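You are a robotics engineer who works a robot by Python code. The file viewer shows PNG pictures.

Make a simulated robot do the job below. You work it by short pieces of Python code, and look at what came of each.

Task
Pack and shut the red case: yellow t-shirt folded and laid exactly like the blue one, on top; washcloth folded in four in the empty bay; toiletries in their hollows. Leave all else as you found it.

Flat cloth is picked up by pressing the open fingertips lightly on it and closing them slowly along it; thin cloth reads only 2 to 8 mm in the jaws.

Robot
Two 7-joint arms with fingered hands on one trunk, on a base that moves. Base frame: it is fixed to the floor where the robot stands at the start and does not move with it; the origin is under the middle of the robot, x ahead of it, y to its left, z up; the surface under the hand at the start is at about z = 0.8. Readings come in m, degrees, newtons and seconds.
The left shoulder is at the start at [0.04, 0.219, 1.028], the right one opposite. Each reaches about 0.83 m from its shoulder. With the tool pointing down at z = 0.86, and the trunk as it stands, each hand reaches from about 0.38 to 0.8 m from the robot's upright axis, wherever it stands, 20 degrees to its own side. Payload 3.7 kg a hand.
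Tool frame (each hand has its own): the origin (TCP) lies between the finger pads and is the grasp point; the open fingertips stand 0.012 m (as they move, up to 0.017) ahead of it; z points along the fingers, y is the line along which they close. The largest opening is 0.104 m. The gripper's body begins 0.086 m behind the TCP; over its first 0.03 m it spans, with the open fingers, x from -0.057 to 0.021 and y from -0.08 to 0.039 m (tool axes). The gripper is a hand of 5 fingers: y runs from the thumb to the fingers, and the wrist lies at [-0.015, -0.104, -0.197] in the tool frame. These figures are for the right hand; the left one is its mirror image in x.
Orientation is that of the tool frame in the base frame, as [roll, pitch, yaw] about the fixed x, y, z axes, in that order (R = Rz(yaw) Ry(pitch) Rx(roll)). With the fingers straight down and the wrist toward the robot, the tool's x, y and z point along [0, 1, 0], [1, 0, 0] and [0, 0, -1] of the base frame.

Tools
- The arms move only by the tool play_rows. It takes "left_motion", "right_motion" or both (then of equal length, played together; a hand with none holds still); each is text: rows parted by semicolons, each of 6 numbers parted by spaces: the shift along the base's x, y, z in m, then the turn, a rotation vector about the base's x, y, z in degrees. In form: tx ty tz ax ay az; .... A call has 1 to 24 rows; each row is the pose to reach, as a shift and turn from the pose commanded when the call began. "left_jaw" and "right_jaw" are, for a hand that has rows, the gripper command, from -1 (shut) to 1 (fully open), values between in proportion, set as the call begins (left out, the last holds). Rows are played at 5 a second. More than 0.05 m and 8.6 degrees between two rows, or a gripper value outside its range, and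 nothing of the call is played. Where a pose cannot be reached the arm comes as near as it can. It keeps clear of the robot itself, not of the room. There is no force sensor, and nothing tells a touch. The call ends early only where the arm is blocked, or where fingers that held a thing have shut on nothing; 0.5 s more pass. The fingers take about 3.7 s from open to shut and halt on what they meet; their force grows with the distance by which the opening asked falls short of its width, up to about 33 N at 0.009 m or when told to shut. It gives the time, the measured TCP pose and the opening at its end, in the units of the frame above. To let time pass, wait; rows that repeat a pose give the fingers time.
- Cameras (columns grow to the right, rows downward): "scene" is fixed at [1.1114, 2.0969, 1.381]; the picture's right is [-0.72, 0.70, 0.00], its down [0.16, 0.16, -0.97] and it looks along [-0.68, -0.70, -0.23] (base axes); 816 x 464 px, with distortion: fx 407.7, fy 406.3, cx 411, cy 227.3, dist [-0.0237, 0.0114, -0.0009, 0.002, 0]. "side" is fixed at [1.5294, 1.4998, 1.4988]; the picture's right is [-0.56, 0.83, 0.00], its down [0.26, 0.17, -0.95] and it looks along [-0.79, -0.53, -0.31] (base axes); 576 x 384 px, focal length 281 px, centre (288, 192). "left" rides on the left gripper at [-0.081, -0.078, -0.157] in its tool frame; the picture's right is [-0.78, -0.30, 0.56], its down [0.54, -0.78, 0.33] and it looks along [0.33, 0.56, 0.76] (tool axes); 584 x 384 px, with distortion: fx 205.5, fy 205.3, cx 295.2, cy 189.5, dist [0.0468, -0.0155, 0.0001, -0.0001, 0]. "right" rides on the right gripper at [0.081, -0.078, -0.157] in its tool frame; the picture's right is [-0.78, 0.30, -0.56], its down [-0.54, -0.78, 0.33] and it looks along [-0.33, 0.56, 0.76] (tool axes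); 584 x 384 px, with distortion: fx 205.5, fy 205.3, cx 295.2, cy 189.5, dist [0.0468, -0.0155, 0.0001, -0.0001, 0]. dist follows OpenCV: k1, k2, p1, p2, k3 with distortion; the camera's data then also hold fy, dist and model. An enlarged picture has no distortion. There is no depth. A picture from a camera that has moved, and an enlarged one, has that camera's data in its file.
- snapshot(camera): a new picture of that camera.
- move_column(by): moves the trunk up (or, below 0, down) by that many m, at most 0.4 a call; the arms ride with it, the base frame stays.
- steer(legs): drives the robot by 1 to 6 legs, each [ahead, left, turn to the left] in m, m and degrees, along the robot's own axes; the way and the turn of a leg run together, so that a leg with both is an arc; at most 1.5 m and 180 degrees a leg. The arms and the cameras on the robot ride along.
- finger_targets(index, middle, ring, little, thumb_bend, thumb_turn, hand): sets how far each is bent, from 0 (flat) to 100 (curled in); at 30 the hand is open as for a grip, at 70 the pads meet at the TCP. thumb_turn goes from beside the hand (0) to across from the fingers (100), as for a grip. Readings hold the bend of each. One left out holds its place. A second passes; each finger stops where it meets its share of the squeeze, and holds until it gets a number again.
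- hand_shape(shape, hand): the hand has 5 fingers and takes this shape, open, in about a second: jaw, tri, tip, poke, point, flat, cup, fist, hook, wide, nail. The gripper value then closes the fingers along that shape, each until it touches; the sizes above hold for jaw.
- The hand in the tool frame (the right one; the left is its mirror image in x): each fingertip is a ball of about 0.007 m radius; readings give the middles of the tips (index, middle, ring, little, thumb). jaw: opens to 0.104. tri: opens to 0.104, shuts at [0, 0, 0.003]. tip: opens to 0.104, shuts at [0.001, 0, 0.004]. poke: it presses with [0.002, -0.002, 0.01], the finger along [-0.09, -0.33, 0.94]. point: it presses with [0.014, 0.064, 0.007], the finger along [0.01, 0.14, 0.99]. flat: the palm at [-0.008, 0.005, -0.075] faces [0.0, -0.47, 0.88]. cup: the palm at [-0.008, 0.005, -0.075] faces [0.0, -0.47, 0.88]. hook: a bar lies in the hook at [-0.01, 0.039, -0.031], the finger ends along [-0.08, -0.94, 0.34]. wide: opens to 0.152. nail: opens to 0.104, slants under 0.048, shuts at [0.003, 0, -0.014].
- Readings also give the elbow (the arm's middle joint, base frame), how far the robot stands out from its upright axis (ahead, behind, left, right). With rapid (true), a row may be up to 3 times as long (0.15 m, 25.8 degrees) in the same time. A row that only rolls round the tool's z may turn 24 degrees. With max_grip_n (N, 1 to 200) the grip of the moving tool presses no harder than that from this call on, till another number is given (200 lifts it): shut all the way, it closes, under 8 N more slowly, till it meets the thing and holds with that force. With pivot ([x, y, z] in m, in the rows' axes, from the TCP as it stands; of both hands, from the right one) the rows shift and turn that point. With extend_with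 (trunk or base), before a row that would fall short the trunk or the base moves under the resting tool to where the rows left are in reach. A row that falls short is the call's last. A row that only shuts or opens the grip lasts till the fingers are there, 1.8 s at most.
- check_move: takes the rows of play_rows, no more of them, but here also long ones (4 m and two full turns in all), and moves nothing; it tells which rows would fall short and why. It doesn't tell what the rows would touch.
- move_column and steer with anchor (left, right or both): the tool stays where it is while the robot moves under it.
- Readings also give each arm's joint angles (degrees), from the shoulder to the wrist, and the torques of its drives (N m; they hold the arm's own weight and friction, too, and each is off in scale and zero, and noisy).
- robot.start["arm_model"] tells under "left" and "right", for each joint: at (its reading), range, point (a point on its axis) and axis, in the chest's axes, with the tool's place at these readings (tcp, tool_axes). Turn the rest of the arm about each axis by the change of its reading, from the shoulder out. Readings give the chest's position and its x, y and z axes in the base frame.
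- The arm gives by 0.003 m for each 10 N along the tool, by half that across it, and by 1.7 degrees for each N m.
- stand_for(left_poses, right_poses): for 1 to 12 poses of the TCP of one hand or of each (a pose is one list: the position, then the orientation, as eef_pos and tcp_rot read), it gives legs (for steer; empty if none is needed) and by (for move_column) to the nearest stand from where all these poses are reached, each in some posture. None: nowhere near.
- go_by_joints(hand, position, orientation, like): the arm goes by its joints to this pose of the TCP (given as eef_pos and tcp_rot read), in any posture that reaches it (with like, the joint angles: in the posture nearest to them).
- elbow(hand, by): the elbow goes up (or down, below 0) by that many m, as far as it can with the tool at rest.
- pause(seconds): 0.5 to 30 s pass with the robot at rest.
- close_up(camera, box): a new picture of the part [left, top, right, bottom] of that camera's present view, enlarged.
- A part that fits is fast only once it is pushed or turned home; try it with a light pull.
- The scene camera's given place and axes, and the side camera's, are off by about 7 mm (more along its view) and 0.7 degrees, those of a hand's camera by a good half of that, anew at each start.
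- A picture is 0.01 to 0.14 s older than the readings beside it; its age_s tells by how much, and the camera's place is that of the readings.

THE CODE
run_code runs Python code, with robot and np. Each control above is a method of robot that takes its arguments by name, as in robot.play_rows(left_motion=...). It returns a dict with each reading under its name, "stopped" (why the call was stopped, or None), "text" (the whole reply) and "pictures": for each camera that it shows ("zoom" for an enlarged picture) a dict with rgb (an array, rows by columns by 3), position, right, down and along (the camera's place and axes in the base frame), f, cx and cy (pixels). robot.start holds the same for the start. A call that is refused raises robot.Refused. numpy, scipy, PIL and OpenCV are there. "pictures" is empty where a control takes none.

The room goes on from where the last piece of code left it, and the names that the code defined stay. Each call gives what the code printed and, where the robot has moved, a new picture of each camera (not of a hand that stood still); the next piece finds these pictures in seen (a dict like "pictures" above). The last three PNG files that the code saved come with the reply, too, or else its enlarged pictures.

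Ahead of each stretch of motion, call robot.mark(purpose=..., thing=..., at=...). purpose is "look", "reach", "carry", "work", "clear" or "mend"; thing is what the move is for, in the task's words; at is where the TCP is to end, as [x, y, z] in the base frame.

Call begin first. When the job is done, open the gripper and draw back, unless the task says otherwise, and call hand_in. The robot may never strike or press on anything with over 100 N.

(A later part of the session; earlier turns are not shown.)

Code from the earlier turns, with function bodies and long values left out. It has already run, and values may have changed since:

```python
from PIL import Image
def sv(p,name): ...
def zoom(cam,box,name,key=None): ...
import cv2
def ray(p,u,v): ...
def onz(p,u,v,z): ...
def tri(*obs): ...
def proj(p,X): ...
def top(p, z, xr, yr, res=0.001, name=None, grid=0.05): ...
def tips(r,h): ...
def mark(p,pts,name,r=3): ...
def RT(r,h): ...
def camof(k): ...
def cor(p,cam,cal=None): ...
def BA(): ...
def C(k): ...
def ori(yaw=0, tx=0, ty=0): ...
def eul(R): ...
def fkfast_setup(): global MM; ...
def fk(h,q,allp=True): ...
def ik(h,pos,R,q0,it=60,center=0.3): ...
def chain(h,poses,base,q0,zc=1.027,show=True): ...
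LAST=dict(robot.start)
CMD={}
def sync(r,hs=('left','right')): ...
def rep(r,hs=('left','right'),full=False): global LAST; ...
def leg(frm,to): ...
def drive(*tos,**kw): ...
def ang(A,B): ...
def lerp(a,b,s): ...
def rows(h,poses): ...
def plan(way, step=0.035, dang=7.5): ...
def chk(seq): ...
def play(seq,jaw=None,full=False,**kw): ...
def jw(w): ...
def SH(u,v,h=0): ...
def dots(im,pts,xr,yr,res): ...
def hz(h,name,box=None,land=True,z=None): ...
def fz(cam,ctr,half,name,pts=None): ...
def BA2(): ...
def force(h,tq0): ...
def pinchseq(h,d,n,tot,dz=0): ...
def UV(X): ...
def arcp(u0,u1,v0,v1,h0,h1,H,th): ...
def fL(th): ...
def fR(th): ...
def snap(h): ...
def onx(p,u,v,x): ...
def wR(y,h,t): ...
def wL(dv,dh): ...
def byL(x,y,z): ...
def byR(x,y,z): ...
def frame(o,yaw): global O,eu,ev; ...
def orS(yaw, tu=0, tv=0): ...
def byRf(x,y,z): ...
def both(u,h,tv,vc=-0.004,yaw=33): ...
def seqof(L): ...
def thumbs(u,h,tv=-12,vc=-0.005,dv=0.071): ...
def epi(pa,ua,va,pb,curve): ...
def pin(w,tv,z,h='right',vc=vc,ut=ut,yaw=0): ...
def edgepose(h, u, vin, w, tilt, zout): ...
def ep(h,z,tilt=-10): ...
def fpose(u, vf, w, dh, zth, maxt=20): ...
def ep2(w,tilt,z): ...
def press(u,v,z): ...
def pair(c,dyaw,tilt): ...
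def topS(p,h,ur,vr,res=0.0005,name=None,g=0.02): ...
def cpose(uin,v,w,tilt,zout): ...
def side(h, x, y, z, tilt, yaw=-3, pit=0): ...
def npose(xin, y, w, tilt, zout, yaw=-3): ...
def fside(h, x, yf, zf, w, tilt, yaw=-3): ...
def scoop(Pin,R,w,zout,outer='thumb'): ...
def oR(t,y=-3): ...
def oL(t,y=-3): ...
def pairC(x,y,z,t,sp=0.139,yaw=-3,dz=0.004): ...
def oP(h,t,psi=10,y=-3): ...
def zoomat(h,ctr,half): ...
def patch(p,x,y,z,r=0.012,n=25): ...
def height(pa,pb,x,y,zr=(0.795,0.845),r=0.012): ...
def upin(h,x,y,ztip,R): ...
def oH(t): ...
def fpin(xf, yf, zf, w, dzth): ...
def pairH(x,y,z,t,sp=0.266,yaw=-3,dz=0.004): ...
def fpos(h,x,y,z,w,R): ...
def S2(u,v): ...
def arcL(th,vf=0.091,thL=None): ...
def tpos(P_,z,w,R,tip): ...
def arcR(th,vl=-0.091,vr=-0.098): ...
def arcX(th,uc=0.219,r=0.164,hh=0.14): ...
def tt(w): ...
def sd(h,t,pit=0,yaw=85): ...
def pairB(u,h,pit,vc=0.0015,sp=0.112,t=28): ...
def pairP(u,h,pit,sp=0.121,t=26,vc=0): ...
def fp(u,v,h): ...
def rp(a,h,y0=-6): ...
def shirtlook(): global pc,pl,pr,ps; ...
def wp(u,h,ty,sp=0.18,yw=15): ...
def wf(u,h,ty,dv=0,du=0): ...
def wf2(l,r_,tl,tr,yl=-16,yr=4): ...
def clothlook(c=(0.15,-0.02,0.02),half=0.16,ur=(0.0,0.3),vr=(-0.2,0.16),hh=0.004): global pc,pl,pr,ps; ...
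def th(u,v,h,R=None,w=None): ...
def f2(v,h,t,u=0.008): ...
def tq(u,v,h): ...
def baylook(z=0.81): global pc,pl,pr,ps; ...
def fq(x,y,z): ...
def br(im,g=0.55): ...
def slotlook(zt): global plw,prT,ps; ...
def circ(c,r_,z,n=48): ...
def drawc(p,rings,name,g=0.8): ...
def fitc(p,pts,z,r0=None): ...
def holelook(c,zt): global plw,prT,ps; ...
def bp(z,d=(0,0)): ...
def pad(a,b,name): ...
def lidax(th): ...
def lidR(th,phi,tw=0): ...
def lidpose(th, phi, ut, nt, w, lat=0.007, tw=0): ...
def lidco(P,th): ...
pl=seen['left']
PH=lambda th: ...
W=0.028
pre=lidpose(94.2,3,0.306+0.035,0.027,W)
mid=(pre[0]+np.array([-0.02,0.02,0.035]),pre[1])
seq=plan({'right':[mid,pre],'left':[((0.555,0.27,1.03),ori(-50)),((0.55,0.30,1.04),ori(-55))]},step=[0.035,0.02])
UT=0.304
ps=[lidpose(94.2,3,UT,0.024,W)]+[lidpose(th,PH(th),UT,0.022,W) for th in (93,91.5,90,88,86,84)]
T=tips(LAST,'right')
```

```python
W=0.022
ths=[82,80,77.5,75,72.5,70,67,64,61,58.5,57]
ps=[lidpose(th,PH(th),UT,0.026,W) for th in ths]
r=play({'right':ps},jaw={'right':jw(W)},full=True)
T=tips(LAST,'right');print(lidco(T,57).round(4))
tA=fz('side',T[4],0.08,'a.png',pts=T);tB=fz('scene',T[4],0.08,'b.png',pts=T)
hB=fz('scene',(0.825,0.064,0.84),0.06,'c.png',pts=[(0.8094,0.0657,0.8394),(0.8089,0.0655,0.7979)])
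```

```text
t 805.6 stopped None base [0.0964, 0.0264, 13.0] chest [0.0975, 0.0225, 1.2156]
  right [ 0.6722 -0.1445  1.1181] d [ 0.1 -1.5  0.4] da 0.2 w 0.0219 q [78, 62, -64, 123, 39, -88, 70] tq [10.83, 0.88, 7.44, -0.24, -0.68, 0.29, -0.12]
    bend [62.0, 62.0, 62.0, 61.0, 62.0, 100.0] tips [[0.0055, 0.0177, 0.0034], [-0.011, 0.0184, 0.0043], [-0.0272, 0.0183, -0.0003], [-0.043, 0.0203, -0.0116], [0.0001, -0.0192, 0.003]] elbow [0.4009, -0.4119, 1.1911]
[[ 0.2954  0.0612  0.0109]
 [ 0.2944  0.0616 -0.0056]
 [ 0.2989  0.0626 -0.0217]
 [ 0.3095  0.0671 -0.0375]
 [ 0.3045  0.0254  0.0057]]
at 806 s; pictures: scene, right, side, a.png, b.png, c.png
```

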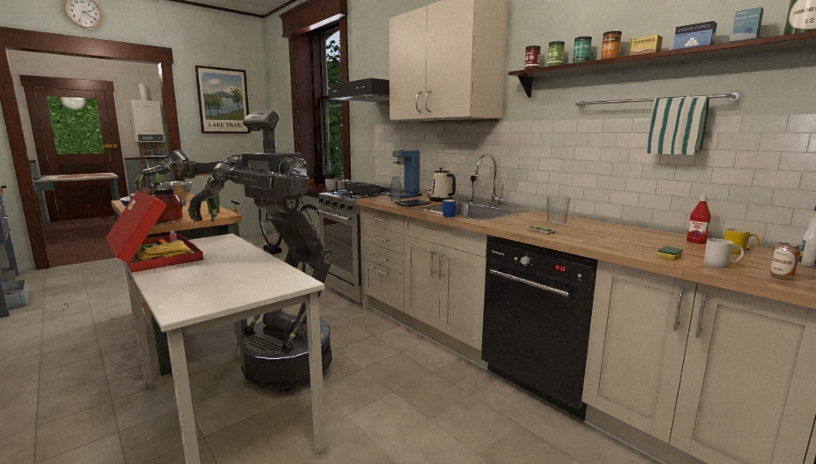

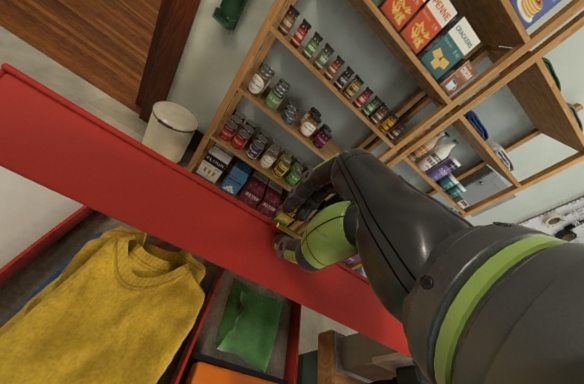

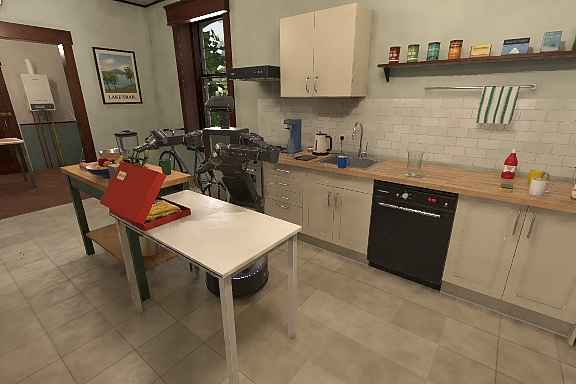

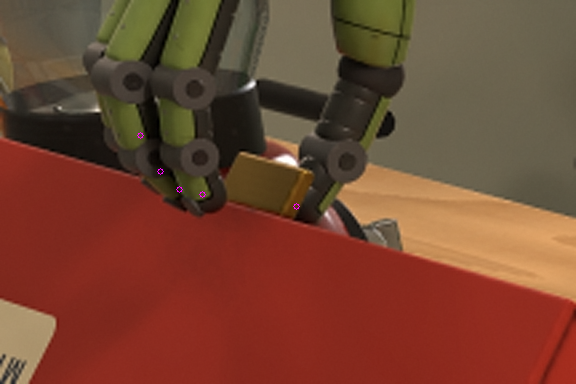

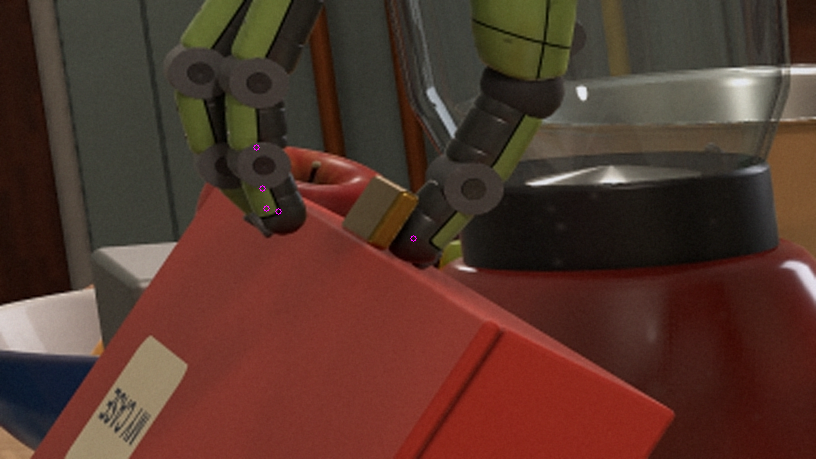

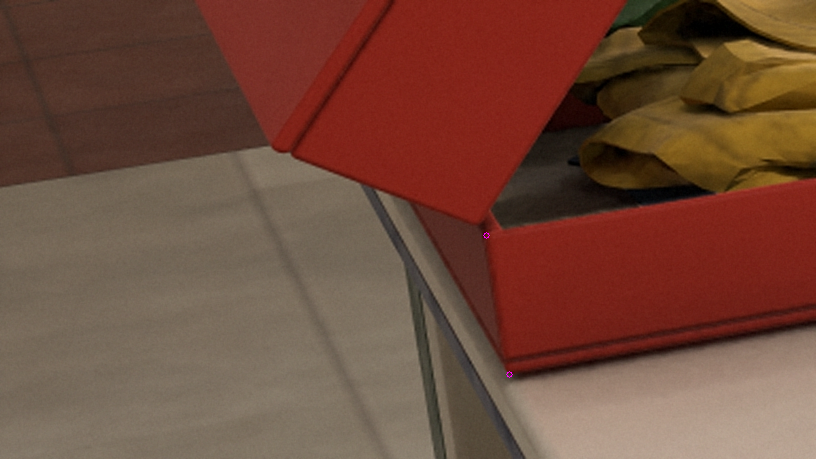

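```python
keep=CMD['right']
r=drive((-0.06,0.065,7),anchor='right')
print(np.round((np.array(r['right_eef_pos'])-keep[0])*1000,1),ang(RT(r,'right'),keep[1]),r['right_elbow'],r['text'][:200])
T=tips(LAST,'right');print(lidco(T,57).round(4))
tA=fz('side',T[4],0.08,'a.png',pts=T);tB=fz('scene',T[4],0.08,'b.png',pts=T)
hB=fz('scene',(0.825,0.064,0.84),0.06,'c.png',pts=[(0.8094,0.0657,0.8394),(0.8089,0.0655,0.7979)])
```

```text
legs [[-0.1474, 0.0652, -6.0]]
t 809.6 stopped None base [-0.0611, 0.0614, 7.0] chest [-0.0575, 0.06, 1.2121]
  left [0.4204 0.2873 1.0392] d [0. 0. 0.] da 0.0 w 0.0448 q [80, 51, -71, 96, 101, -68, -26] tq [13.87, 0.02, 8.23, 1.49, 0.32, 0.75, 0.02]
  right [ 0.6731 -0.1452  1.1178] d [0. 0. 0.] da 0.0 w 0.0213 q [84, 41, -68, 77, 41, -65, 48] tq [16.72, 0.68, 7.67, 1.68, -0.44, 0.48, -0.02]
[ 1.  -2.2  0.1] 0.2828426406755586 [0.2759, -0.3171, 1.193] clock: 809.6
left_eef_pos: [0.4204, 0.2873, 1.0392]
left_tcp_rot: [179.8, 0.2, 29.0]
left_width: 0.0448
left_shape: jaw
left_bend: [52.0, 52.0, 52.0, 53.0, 53.0, 100.0]
left_fingertips: [[-0.0066, 0.0
[[ 0.2946  0.0618  0.0103]
 [ 0.2937  0.0623 -0.0062]
 [ 0.2983  0.0632 -0.0224]
 [ 0.3089  0.0678 -0.0381]
 [ 0.3037  0.026   0.005 ]]
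at 810 s; pictures: scene, left, side, a.png, b.png, c.png
```

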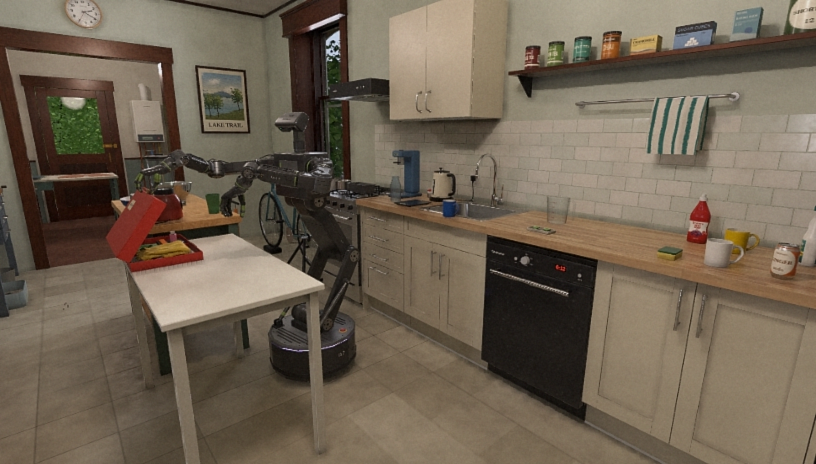

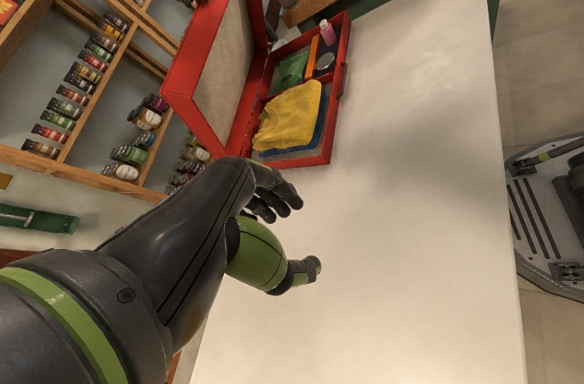

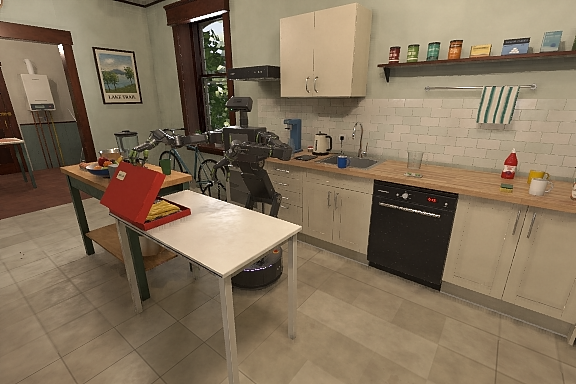

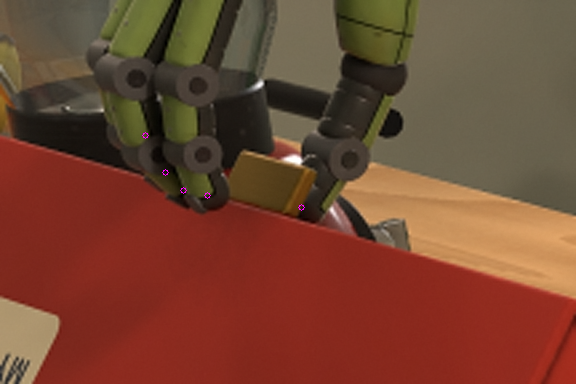

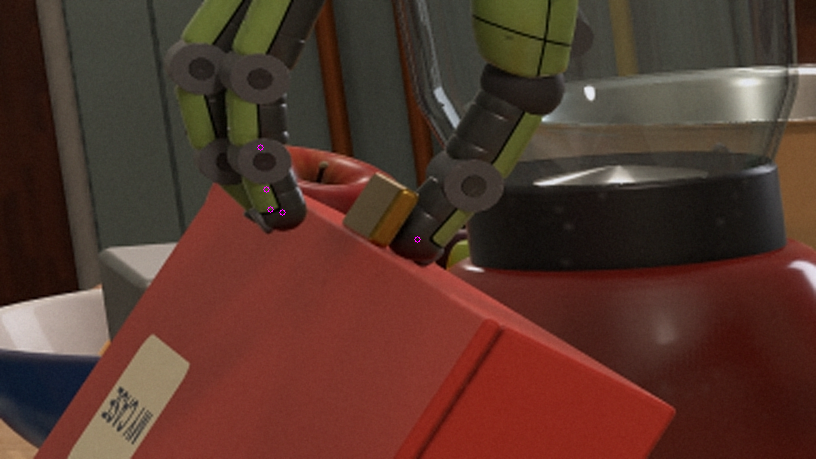

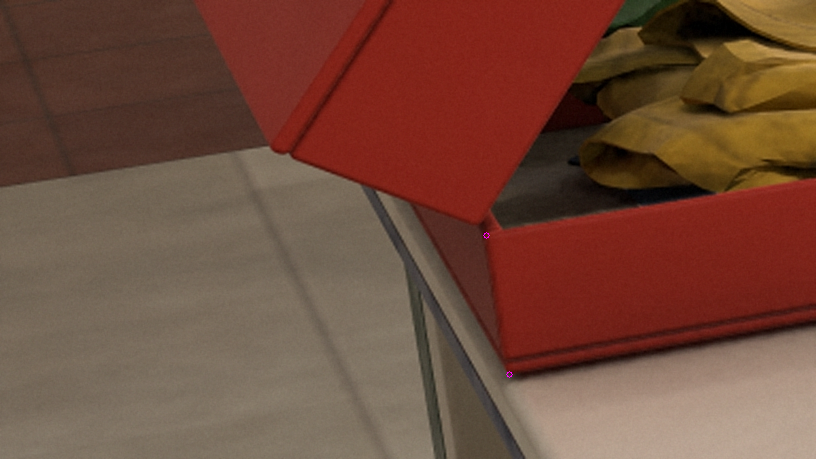

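```python
PH2=lambda th:float(np.interp(th,[0,54.5],[-37,-16]))
ths=[53.5,51.5,49,46,42.5,39,35.5,32,28.5,25,21.5,18,15,12.5,10.5,9]
ps=[lidpose(th,PH2(th),float(np.interp(th,[0,45,54],[0.3068,0.306,0.3048])),0.038,W) for th in ths]
print(ps[0][0]-CMD['right'][0],ang(ps[0][1],CMD['right'][1]))
full=ps+[lidpose(th,PH2(th),0.3068,0.038,W) for th in (4,0,-2)]
c=chk({'right':full})
if 'every row is in reach' in c['text']:
    r=play({'right':ps},full=True)
    T=tips(LAST,'right');print(lidco(T,9).round(4))
    tB=fz('scene',T[4],0.08,'b.png',pts=T)
    fz('scene',(0.64,0.05,0.87),0.2,'c.png')
    pz=zoomat('left',(0.52,-0.12,0.87),0.3);Image.fromarray(br(pz['rgb'],0.8)).resize((1168,768),Image.LANCZOS).save('a.png')
```

```text
[-0.0081  0.0026 -0.0013] 0.6769479063382433
every row is in reach
right fingertips at the last pose, as now bent (base frame): [[0.513, -0.127, 0.896], [0.512, -0.144, 0.896], [0.508, -0.16, 0.898], [0.499, -0.175, 0.908], [0.491, -0.132, 0.866]]
t 813.2 stopped None base [-0.0611, 0.0614, 7.0] chest [-0.0584, 0.0601, 1.2111]
  right [ 0.5122 -0.1325  0.9405] d [-1.   0.5 -0.2] da 0.2 w 0.0224 q [44, 56, -78, 116, -33, -70, 102] tq [9.91, 4.61, 7.56, 3.2, -1.21, -0.61, -0.04]
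    bend [62.0, 62.0, 62.0, 61.0, 61.0, 100.0] tips [[0.0055, 0.0177, 0.0034], [-0.011, 0.0184, 0.0043], [-0.0272, 0.0183, -0.0003], [-0.043, 0.0203, -0.0116], [0.0001, -0.0192, 0.003]] elbow [0.1691, -0.389, 1.0769]
[[ 0.2874  0.0674  0.0129]
 [ 0.2863  0.0675 -0.0035]
 [ 0.2901  0.0699 -0.0198]
 [ 0.2984  0.0778 -0.0356]
 [ 0.3082  0.0369  0.0076]]
at 813 s; pictures: scene, right, side, b.png, c.png, a.png
```

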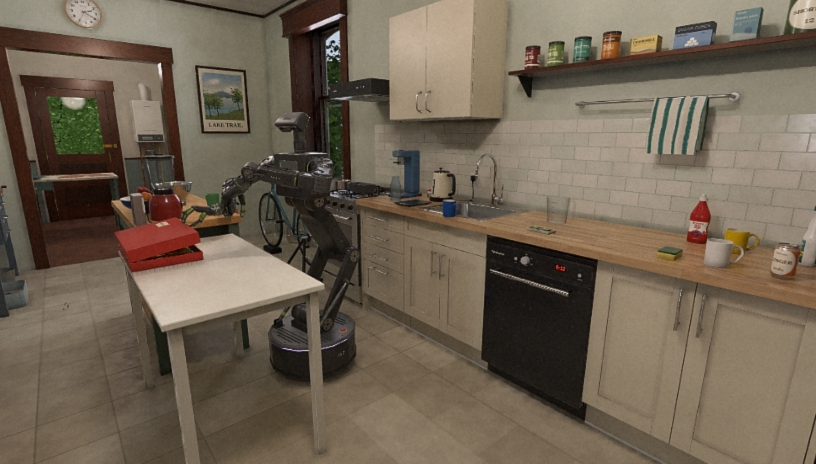

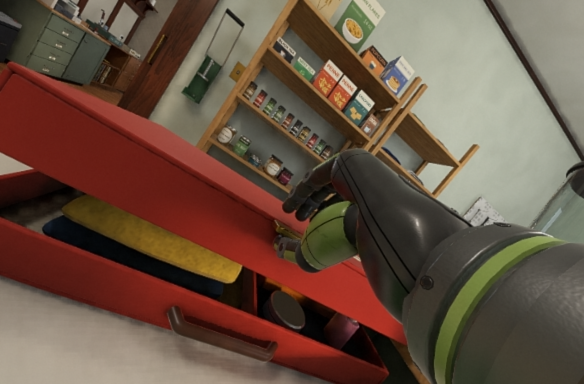

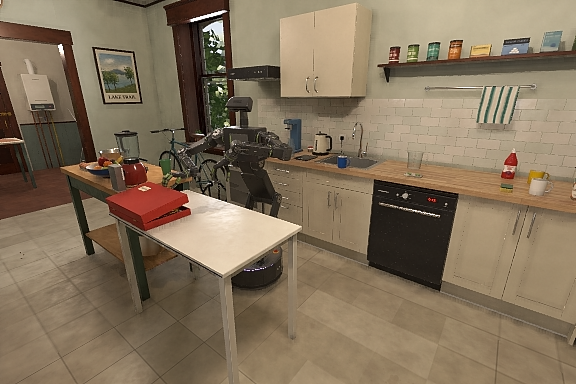

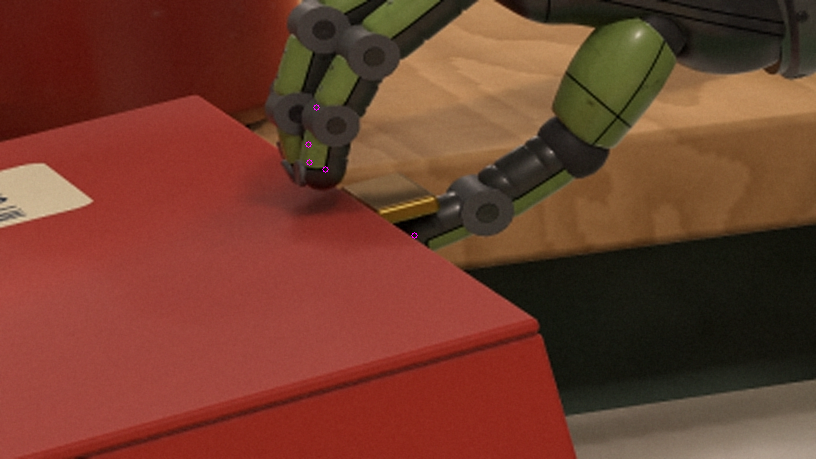

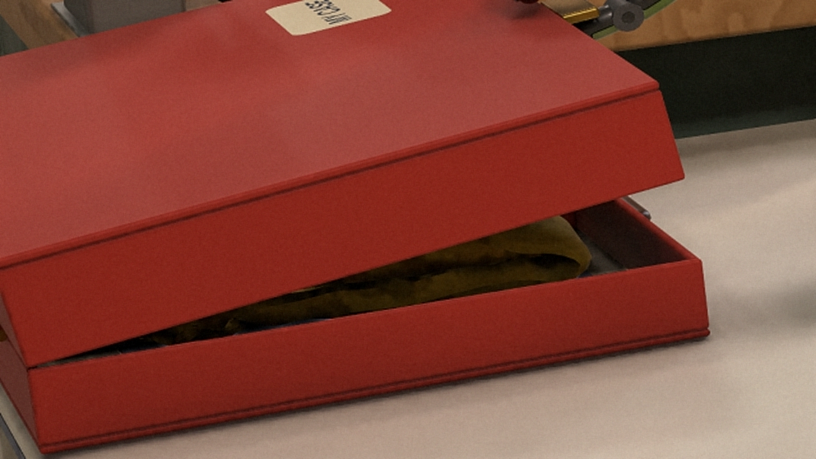

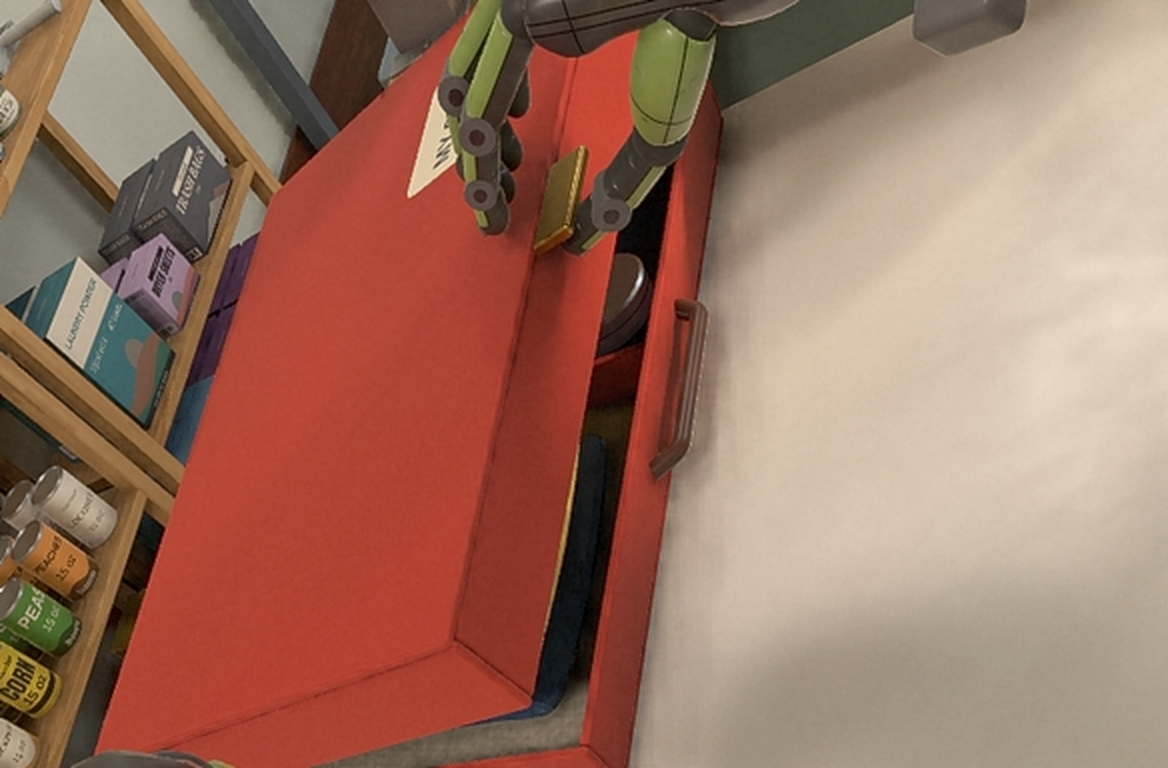

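```python
ths=[7.5,6,4.5,3.2,2.0,1.1,0.4,-0.2,-0.8,-1.4,-1.4]
ps=[lidpose(th,PH2(th),0.3068,0.038,W) for th in ths]
r=play({'right':ps},full=True)
T=tips(LAST,'right');print(lidco(T,0).round(4))
tB=fz('scene',T[4],0.08,'b.png',pts=T)
fz('scene',(0.64,0.05,0.87),0.2,'c.png')
pz=zoomat('left',(0.52,-0.12,0.87),0.3);Image.fromarray(br(pz['rgb'],0.8)).resize((1168,768),Image.LANCZOS).save('a.png')
```

```text
t 815.8 stopped None base [-0.0611, 0.0614, 7.0] chest [-0.0592, 0.0601, 1.2121]
  right [ 0.4998 -0.1321  0.8888] d [-0.8  0.1  2. ] da 0.5 w 0.0232 q [36, 52, -82, 106, -52, -73, 115] tq [7.43, 4.07, 5.56, 3.18, -0.24, -0.24, -0.17]
    bend [61.0, 60.0, 62.0, 61.0, 61.0, 100.0] tips [[0.0061, 0.0193, 0.0037], [-0.0108, 0.0193, 0.0042], [-0.0272, 0.0183, -0.0003], [-0.043, 0.0203, -0.0116], [0.0002, -0.0181, 0.0027]] elbow [0.16, -0.3731, 1.0441]
[[ 0.2861  0.0628  0.0132]
 [ 0.2856  0.0624 -0.0037]
 [ 0.2898  0.0641 -0.0202]
 [ 0.2979  0.0722 -0.036 ]
 [ 0.3085  0.0328  0.0073]]
at 816 s; pictures: scene, right, side, b.png, c.png, a.png
```

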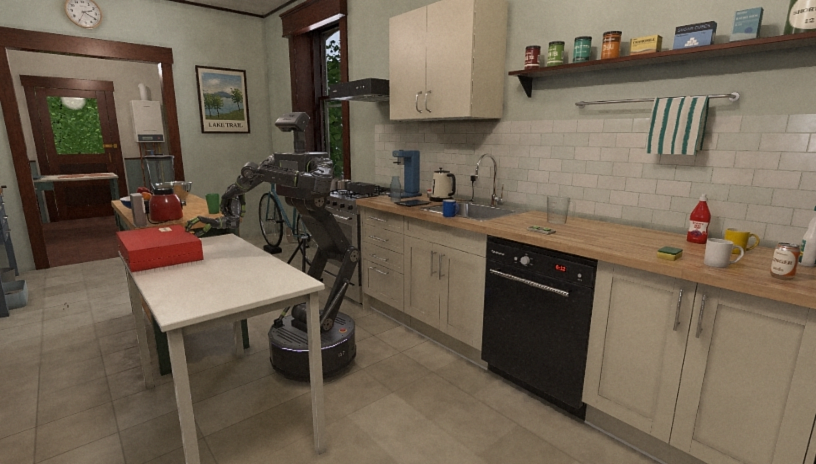

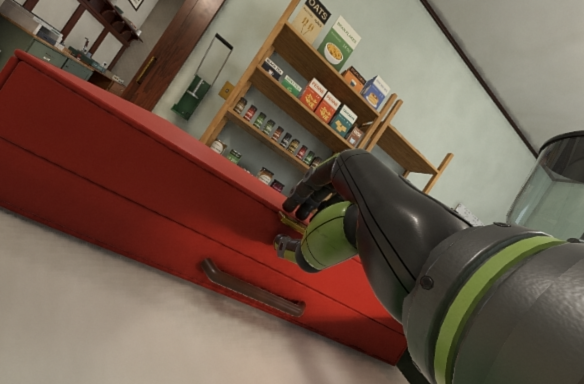

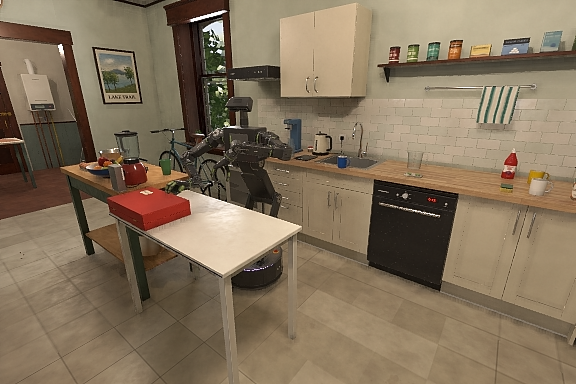

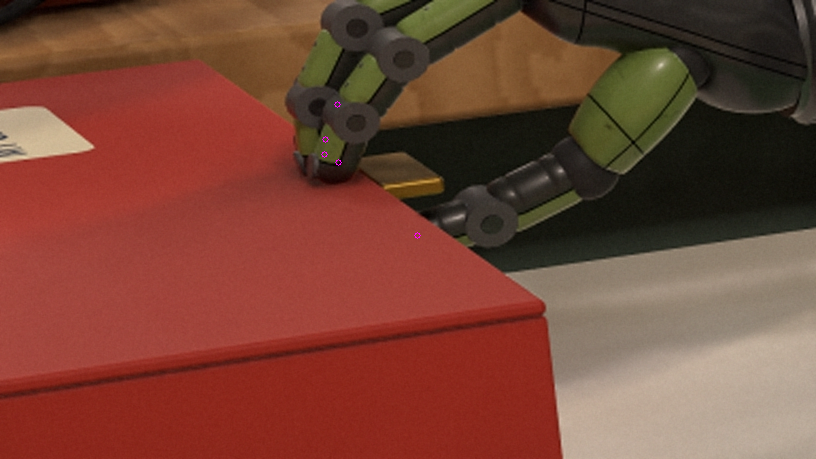

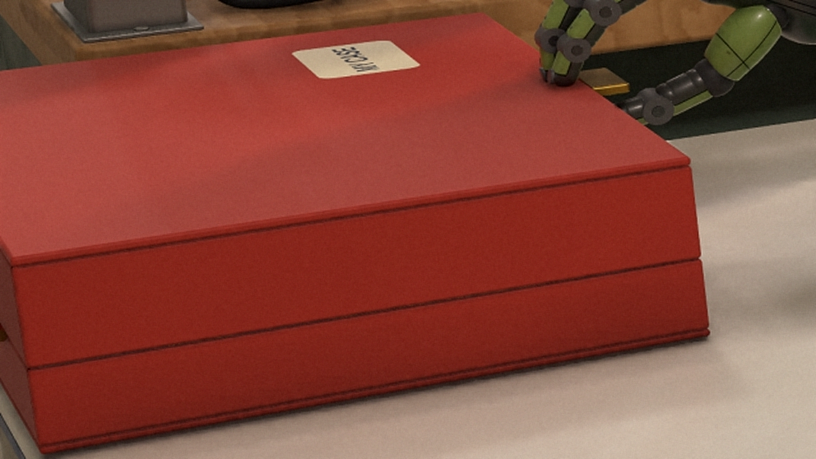

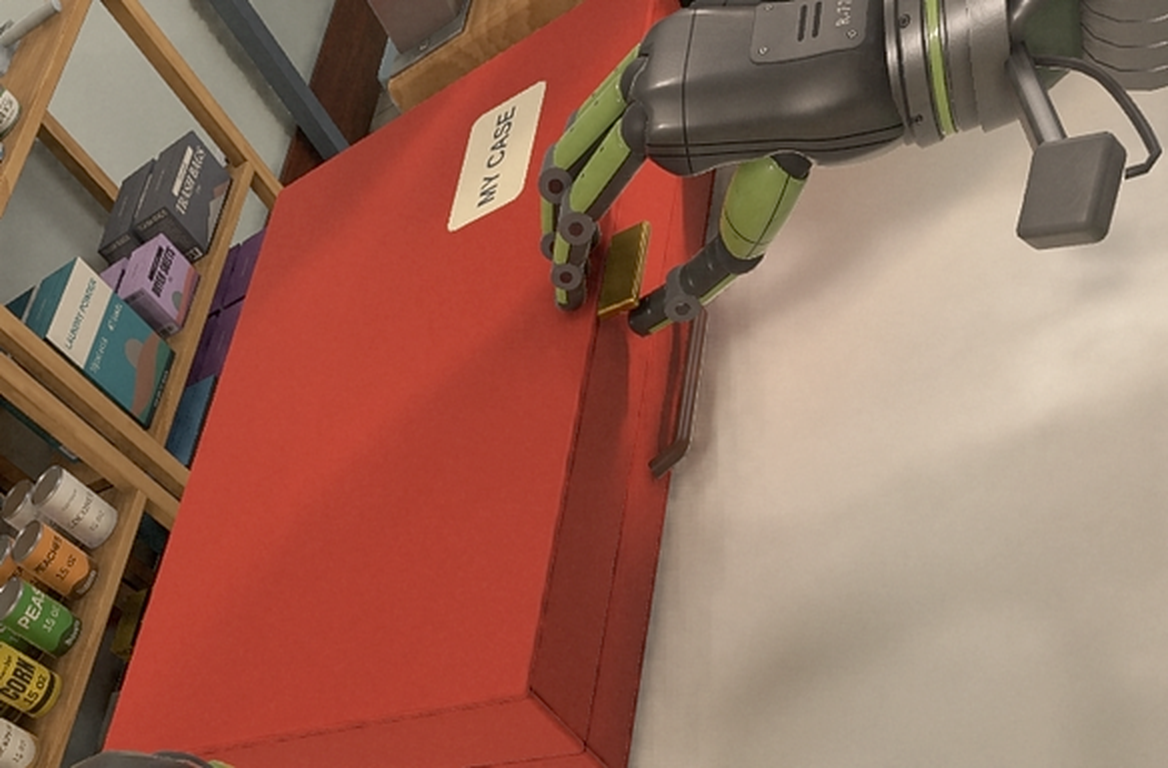

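```python
p0,R_=CMD['right']
fin=(np.array([0.43,-0.13,1.0]),ori(-3.6,0,-30))
first=[(p0+d,R_) for d in np.array([[0,0,0.003],[-0.005,0,0.005],[-0.015,0,0.006],[-0.03,0,0.008],[-0.046,0,0.018]])]
old=CMD['right'];CMD['right']=first[-1];rest=plan({'right':[fin]},step=0.025)['right'];CMD['right']=old
seq={'right':first+rest+[fin]*2};seq['left']=[CMD['left']]*len(seq['right'])
c=chk(seq)
if 'every row is in reach' in c['text']:
    robot.mark(purpose='clear',thing='red case',at=fin[0].tolist())
    r=play(seq,jaw={'right':1,'left':1},full=True,max_grip_n=200)
    fz('scene',(0.64,0.05,0.87),0.22,'c.png',pts=[(0.8094,0.0657,0.8394),(0.8089,0.0655,0.7979),(0.518,0.084,0.84)])
    fz('side',(0.6,-0.3,0.95),0.6,'b.png')
    pz=zoomat('left',(0.52,-0.12,0.87),0.3);Image.fromarray(br(pz['rgb'],0.8)).resize((1168,768),Image.LANCZOS).save('a.png')
```

```text
every row is in reach
left fingertips at the last pose, as now bent (base frame): [[0.429, 0.259, 1.036], [0.444, 0.267, 1.036], [0.458, 0.274, 1.04], [0.472, 0.28, 1.052], [0.405, 0.315, 1.036]]
right fingertips at the last pose, as now bent (base frame): [[0.448, -0.125, 1.006], [0.447, -0.142, 1.006], [0.443, -0.158, 1.008], [0.439, -0.174, 1.019], [0.415, -0.129, 0.988]]
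t 818.5 stopped None base [-0.0611, 0.0614, 7.0] chest [-0.0589, 0.0599, 1.2122]
  right [ 0.4292 -0.1298  1.    ] d [-0.8  0.2  0. ] da 0.1 w 0.1007 q [50, 66, -70, 139, 1, -80, 87] tq [7.15, 3.71, 6.49, 2.41, -0.99, -0.13, 0.02]
    bend [31.0, 30.0, 30.0, 31.0, 32.0, 97.0] tips [[0.0061, 0.0567, 0.0036], [-0.0112, 0.059, 0.0045], [-0.0287, 0.0602, -0.0003], [-0.0427, 0.0566, -0.0193], [0.0, -0.0602, 0.0022]] elbow [0.152, -0.4199, 1.1251]
  left [0.4201 0.2872 1.0394] d [-0.3 -0.1  0.2] da 0.0 w 0.0991 q [80, 51, -71, 95, 101, -68, -26] tq [13.97, 0.08, 8.2, 1.25, 0.35, 0.76, -0.03]
    bend [32.0, 30.0, 30.0, 30.0, 32.0, 97.0] tips [[-0.0058, 0.0584, 0.0017], [0.0115, 0.059, 0.0038], [0.029, 0.0606, 0.0004], [0.0431, 0.0576, -0.019], [-0.0005, -0.0603, 0.0018]] elbow [0.1361, 0.5399, 1.1819]
at 819 s; pictures: scene, right, left, side, c.png, b.png, a.png
```

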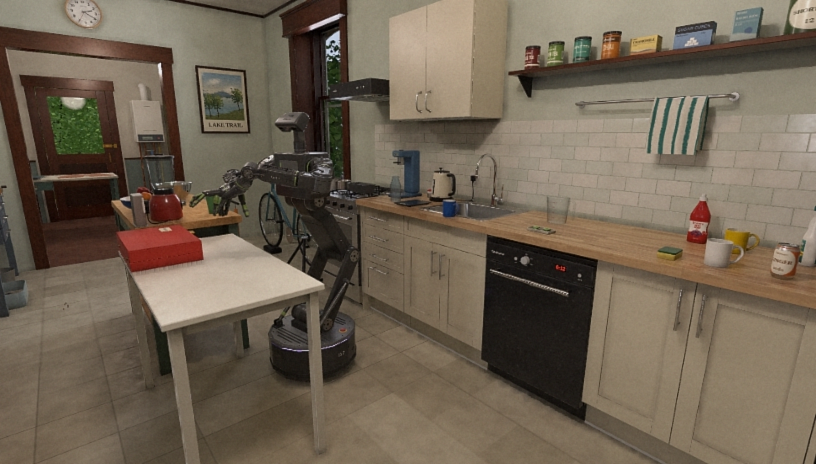

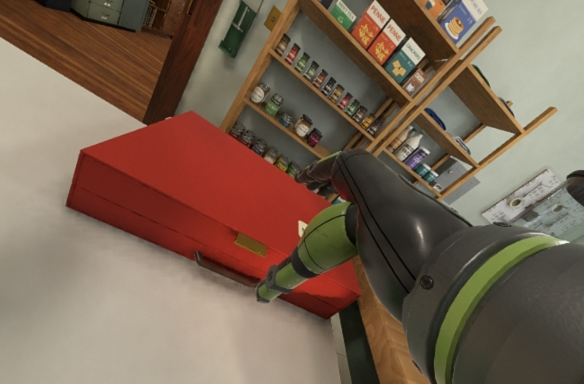

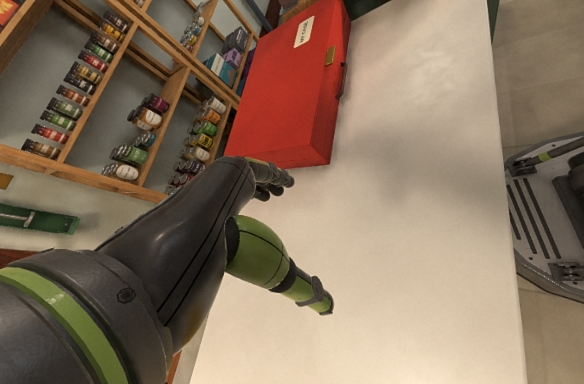

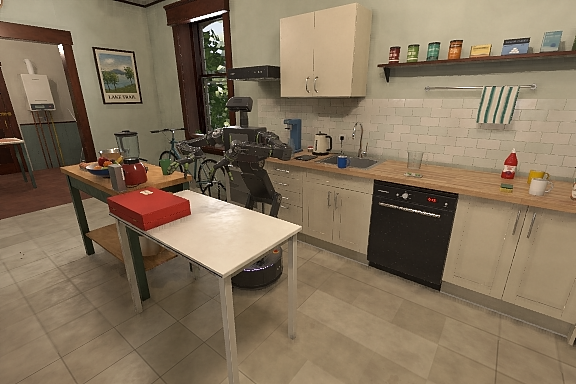

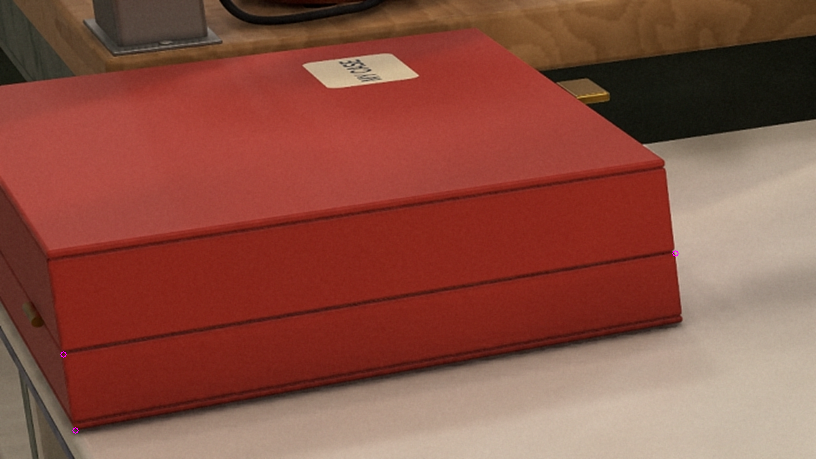

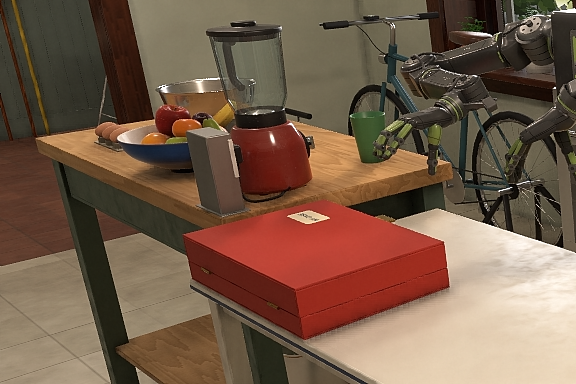

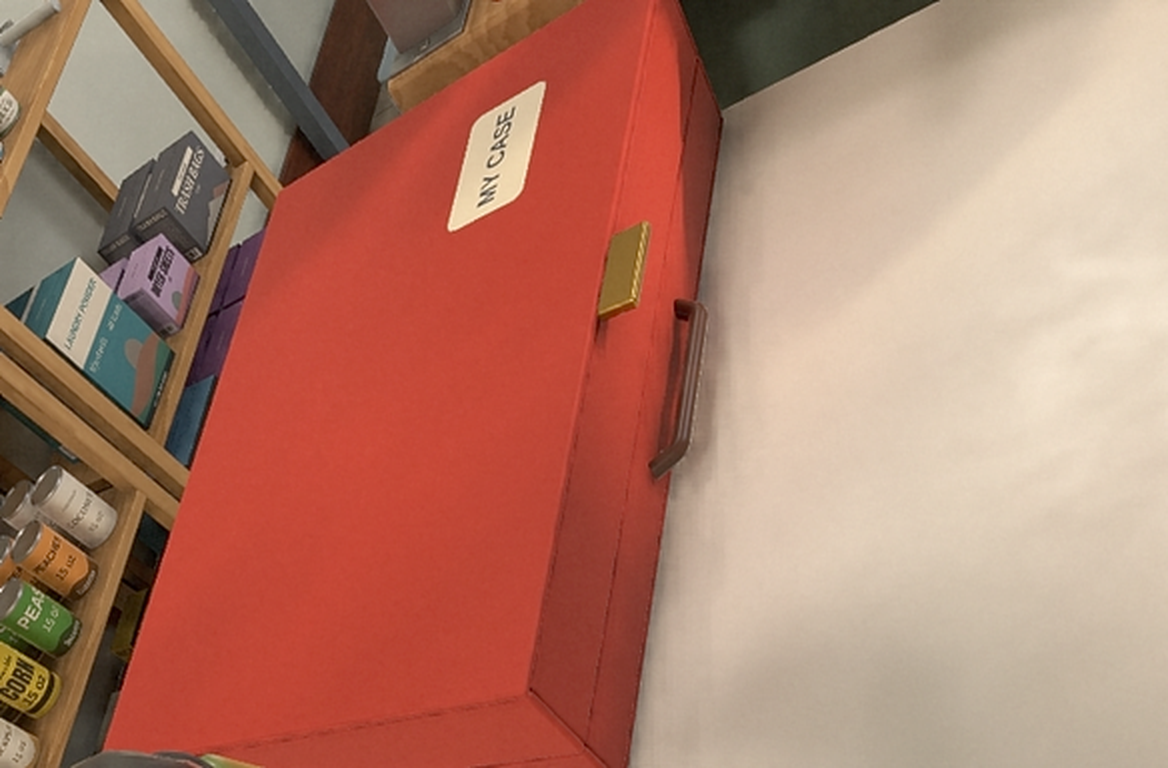

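```python
S=robot.start['pictures']
a=np.hstack([S['side']['rgb'][110:300,30:310],seen['side']['rgb'][110:300,30:310]])
Image.fromarray(a).resize((1400,475),Image.LANCZOS).save('a.png')
b=np.hstack([S['scene']['rgb'][140:400,80:400],seen['scene']['rgb'][140:400,80:400]])
Image.fromarray(b).resize((1408,572),Image.LANCZOS).save('b.png')
d=np.abs(cv2.GaussianBlur(S['scene']['rgb'],(3,3),0).astype(int)-cv2.GaussianBlur(seen['scene']['rgb'],(3,3),0).astype(int)).max(-1)
Image.fromarray(np.clip(d*3,0,255).astype(np.uint8)).save('c.png')
```

```text
at 819 s; pictures: a.png, b.png, c.png
```

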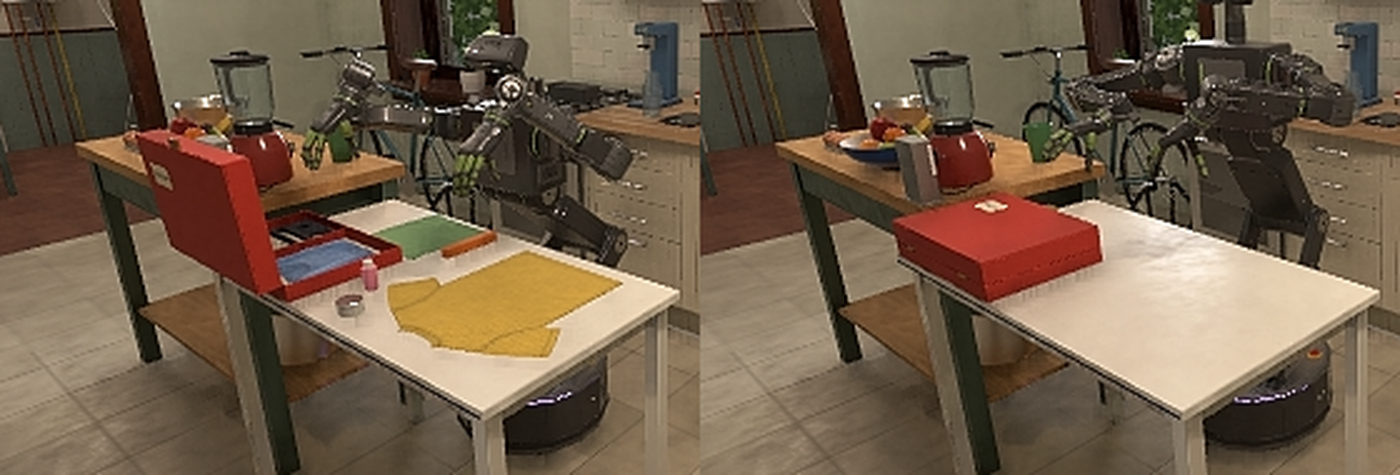

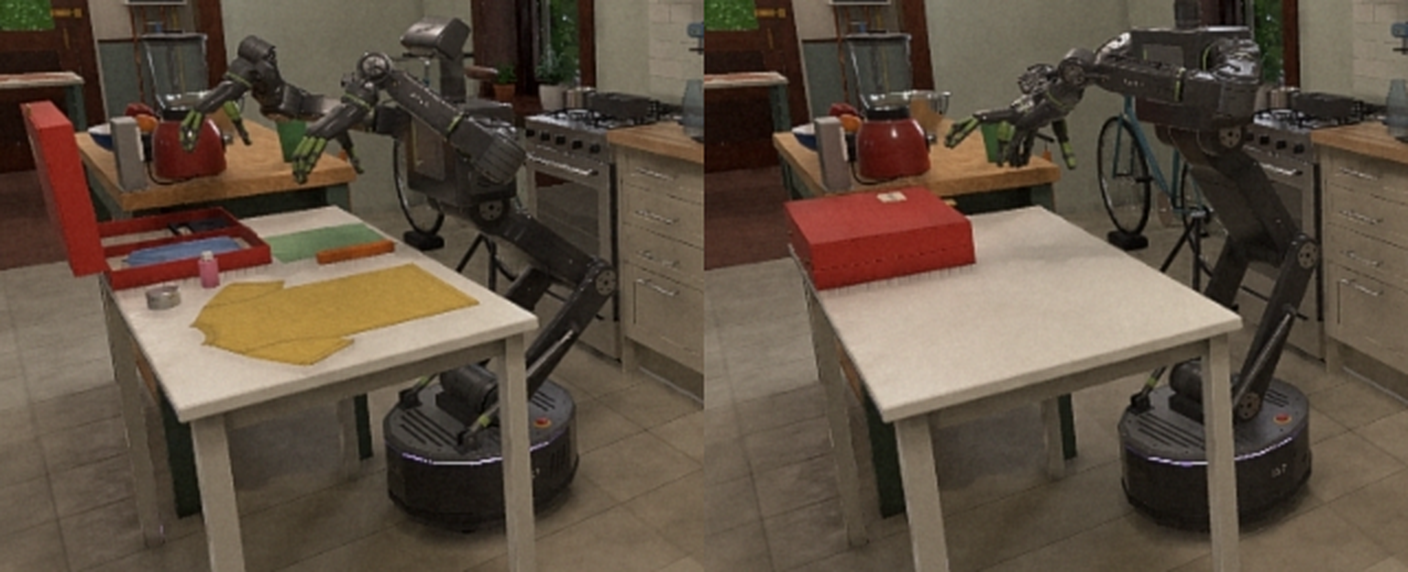

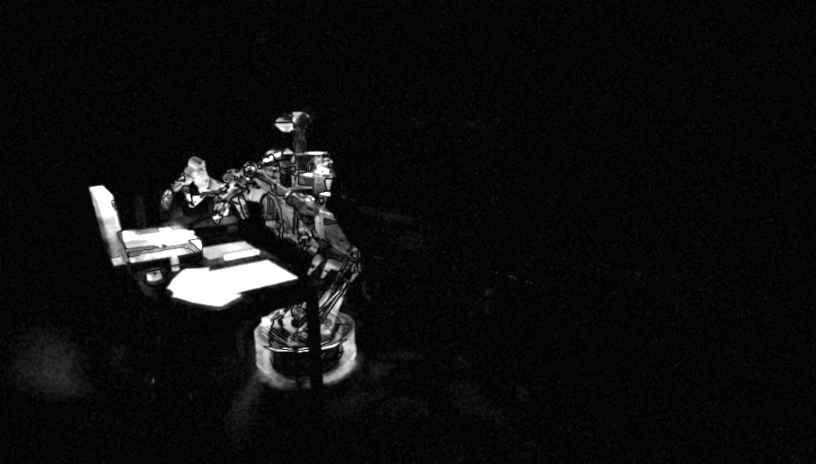

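Request:
hand_in()

```text
Handed in.
```

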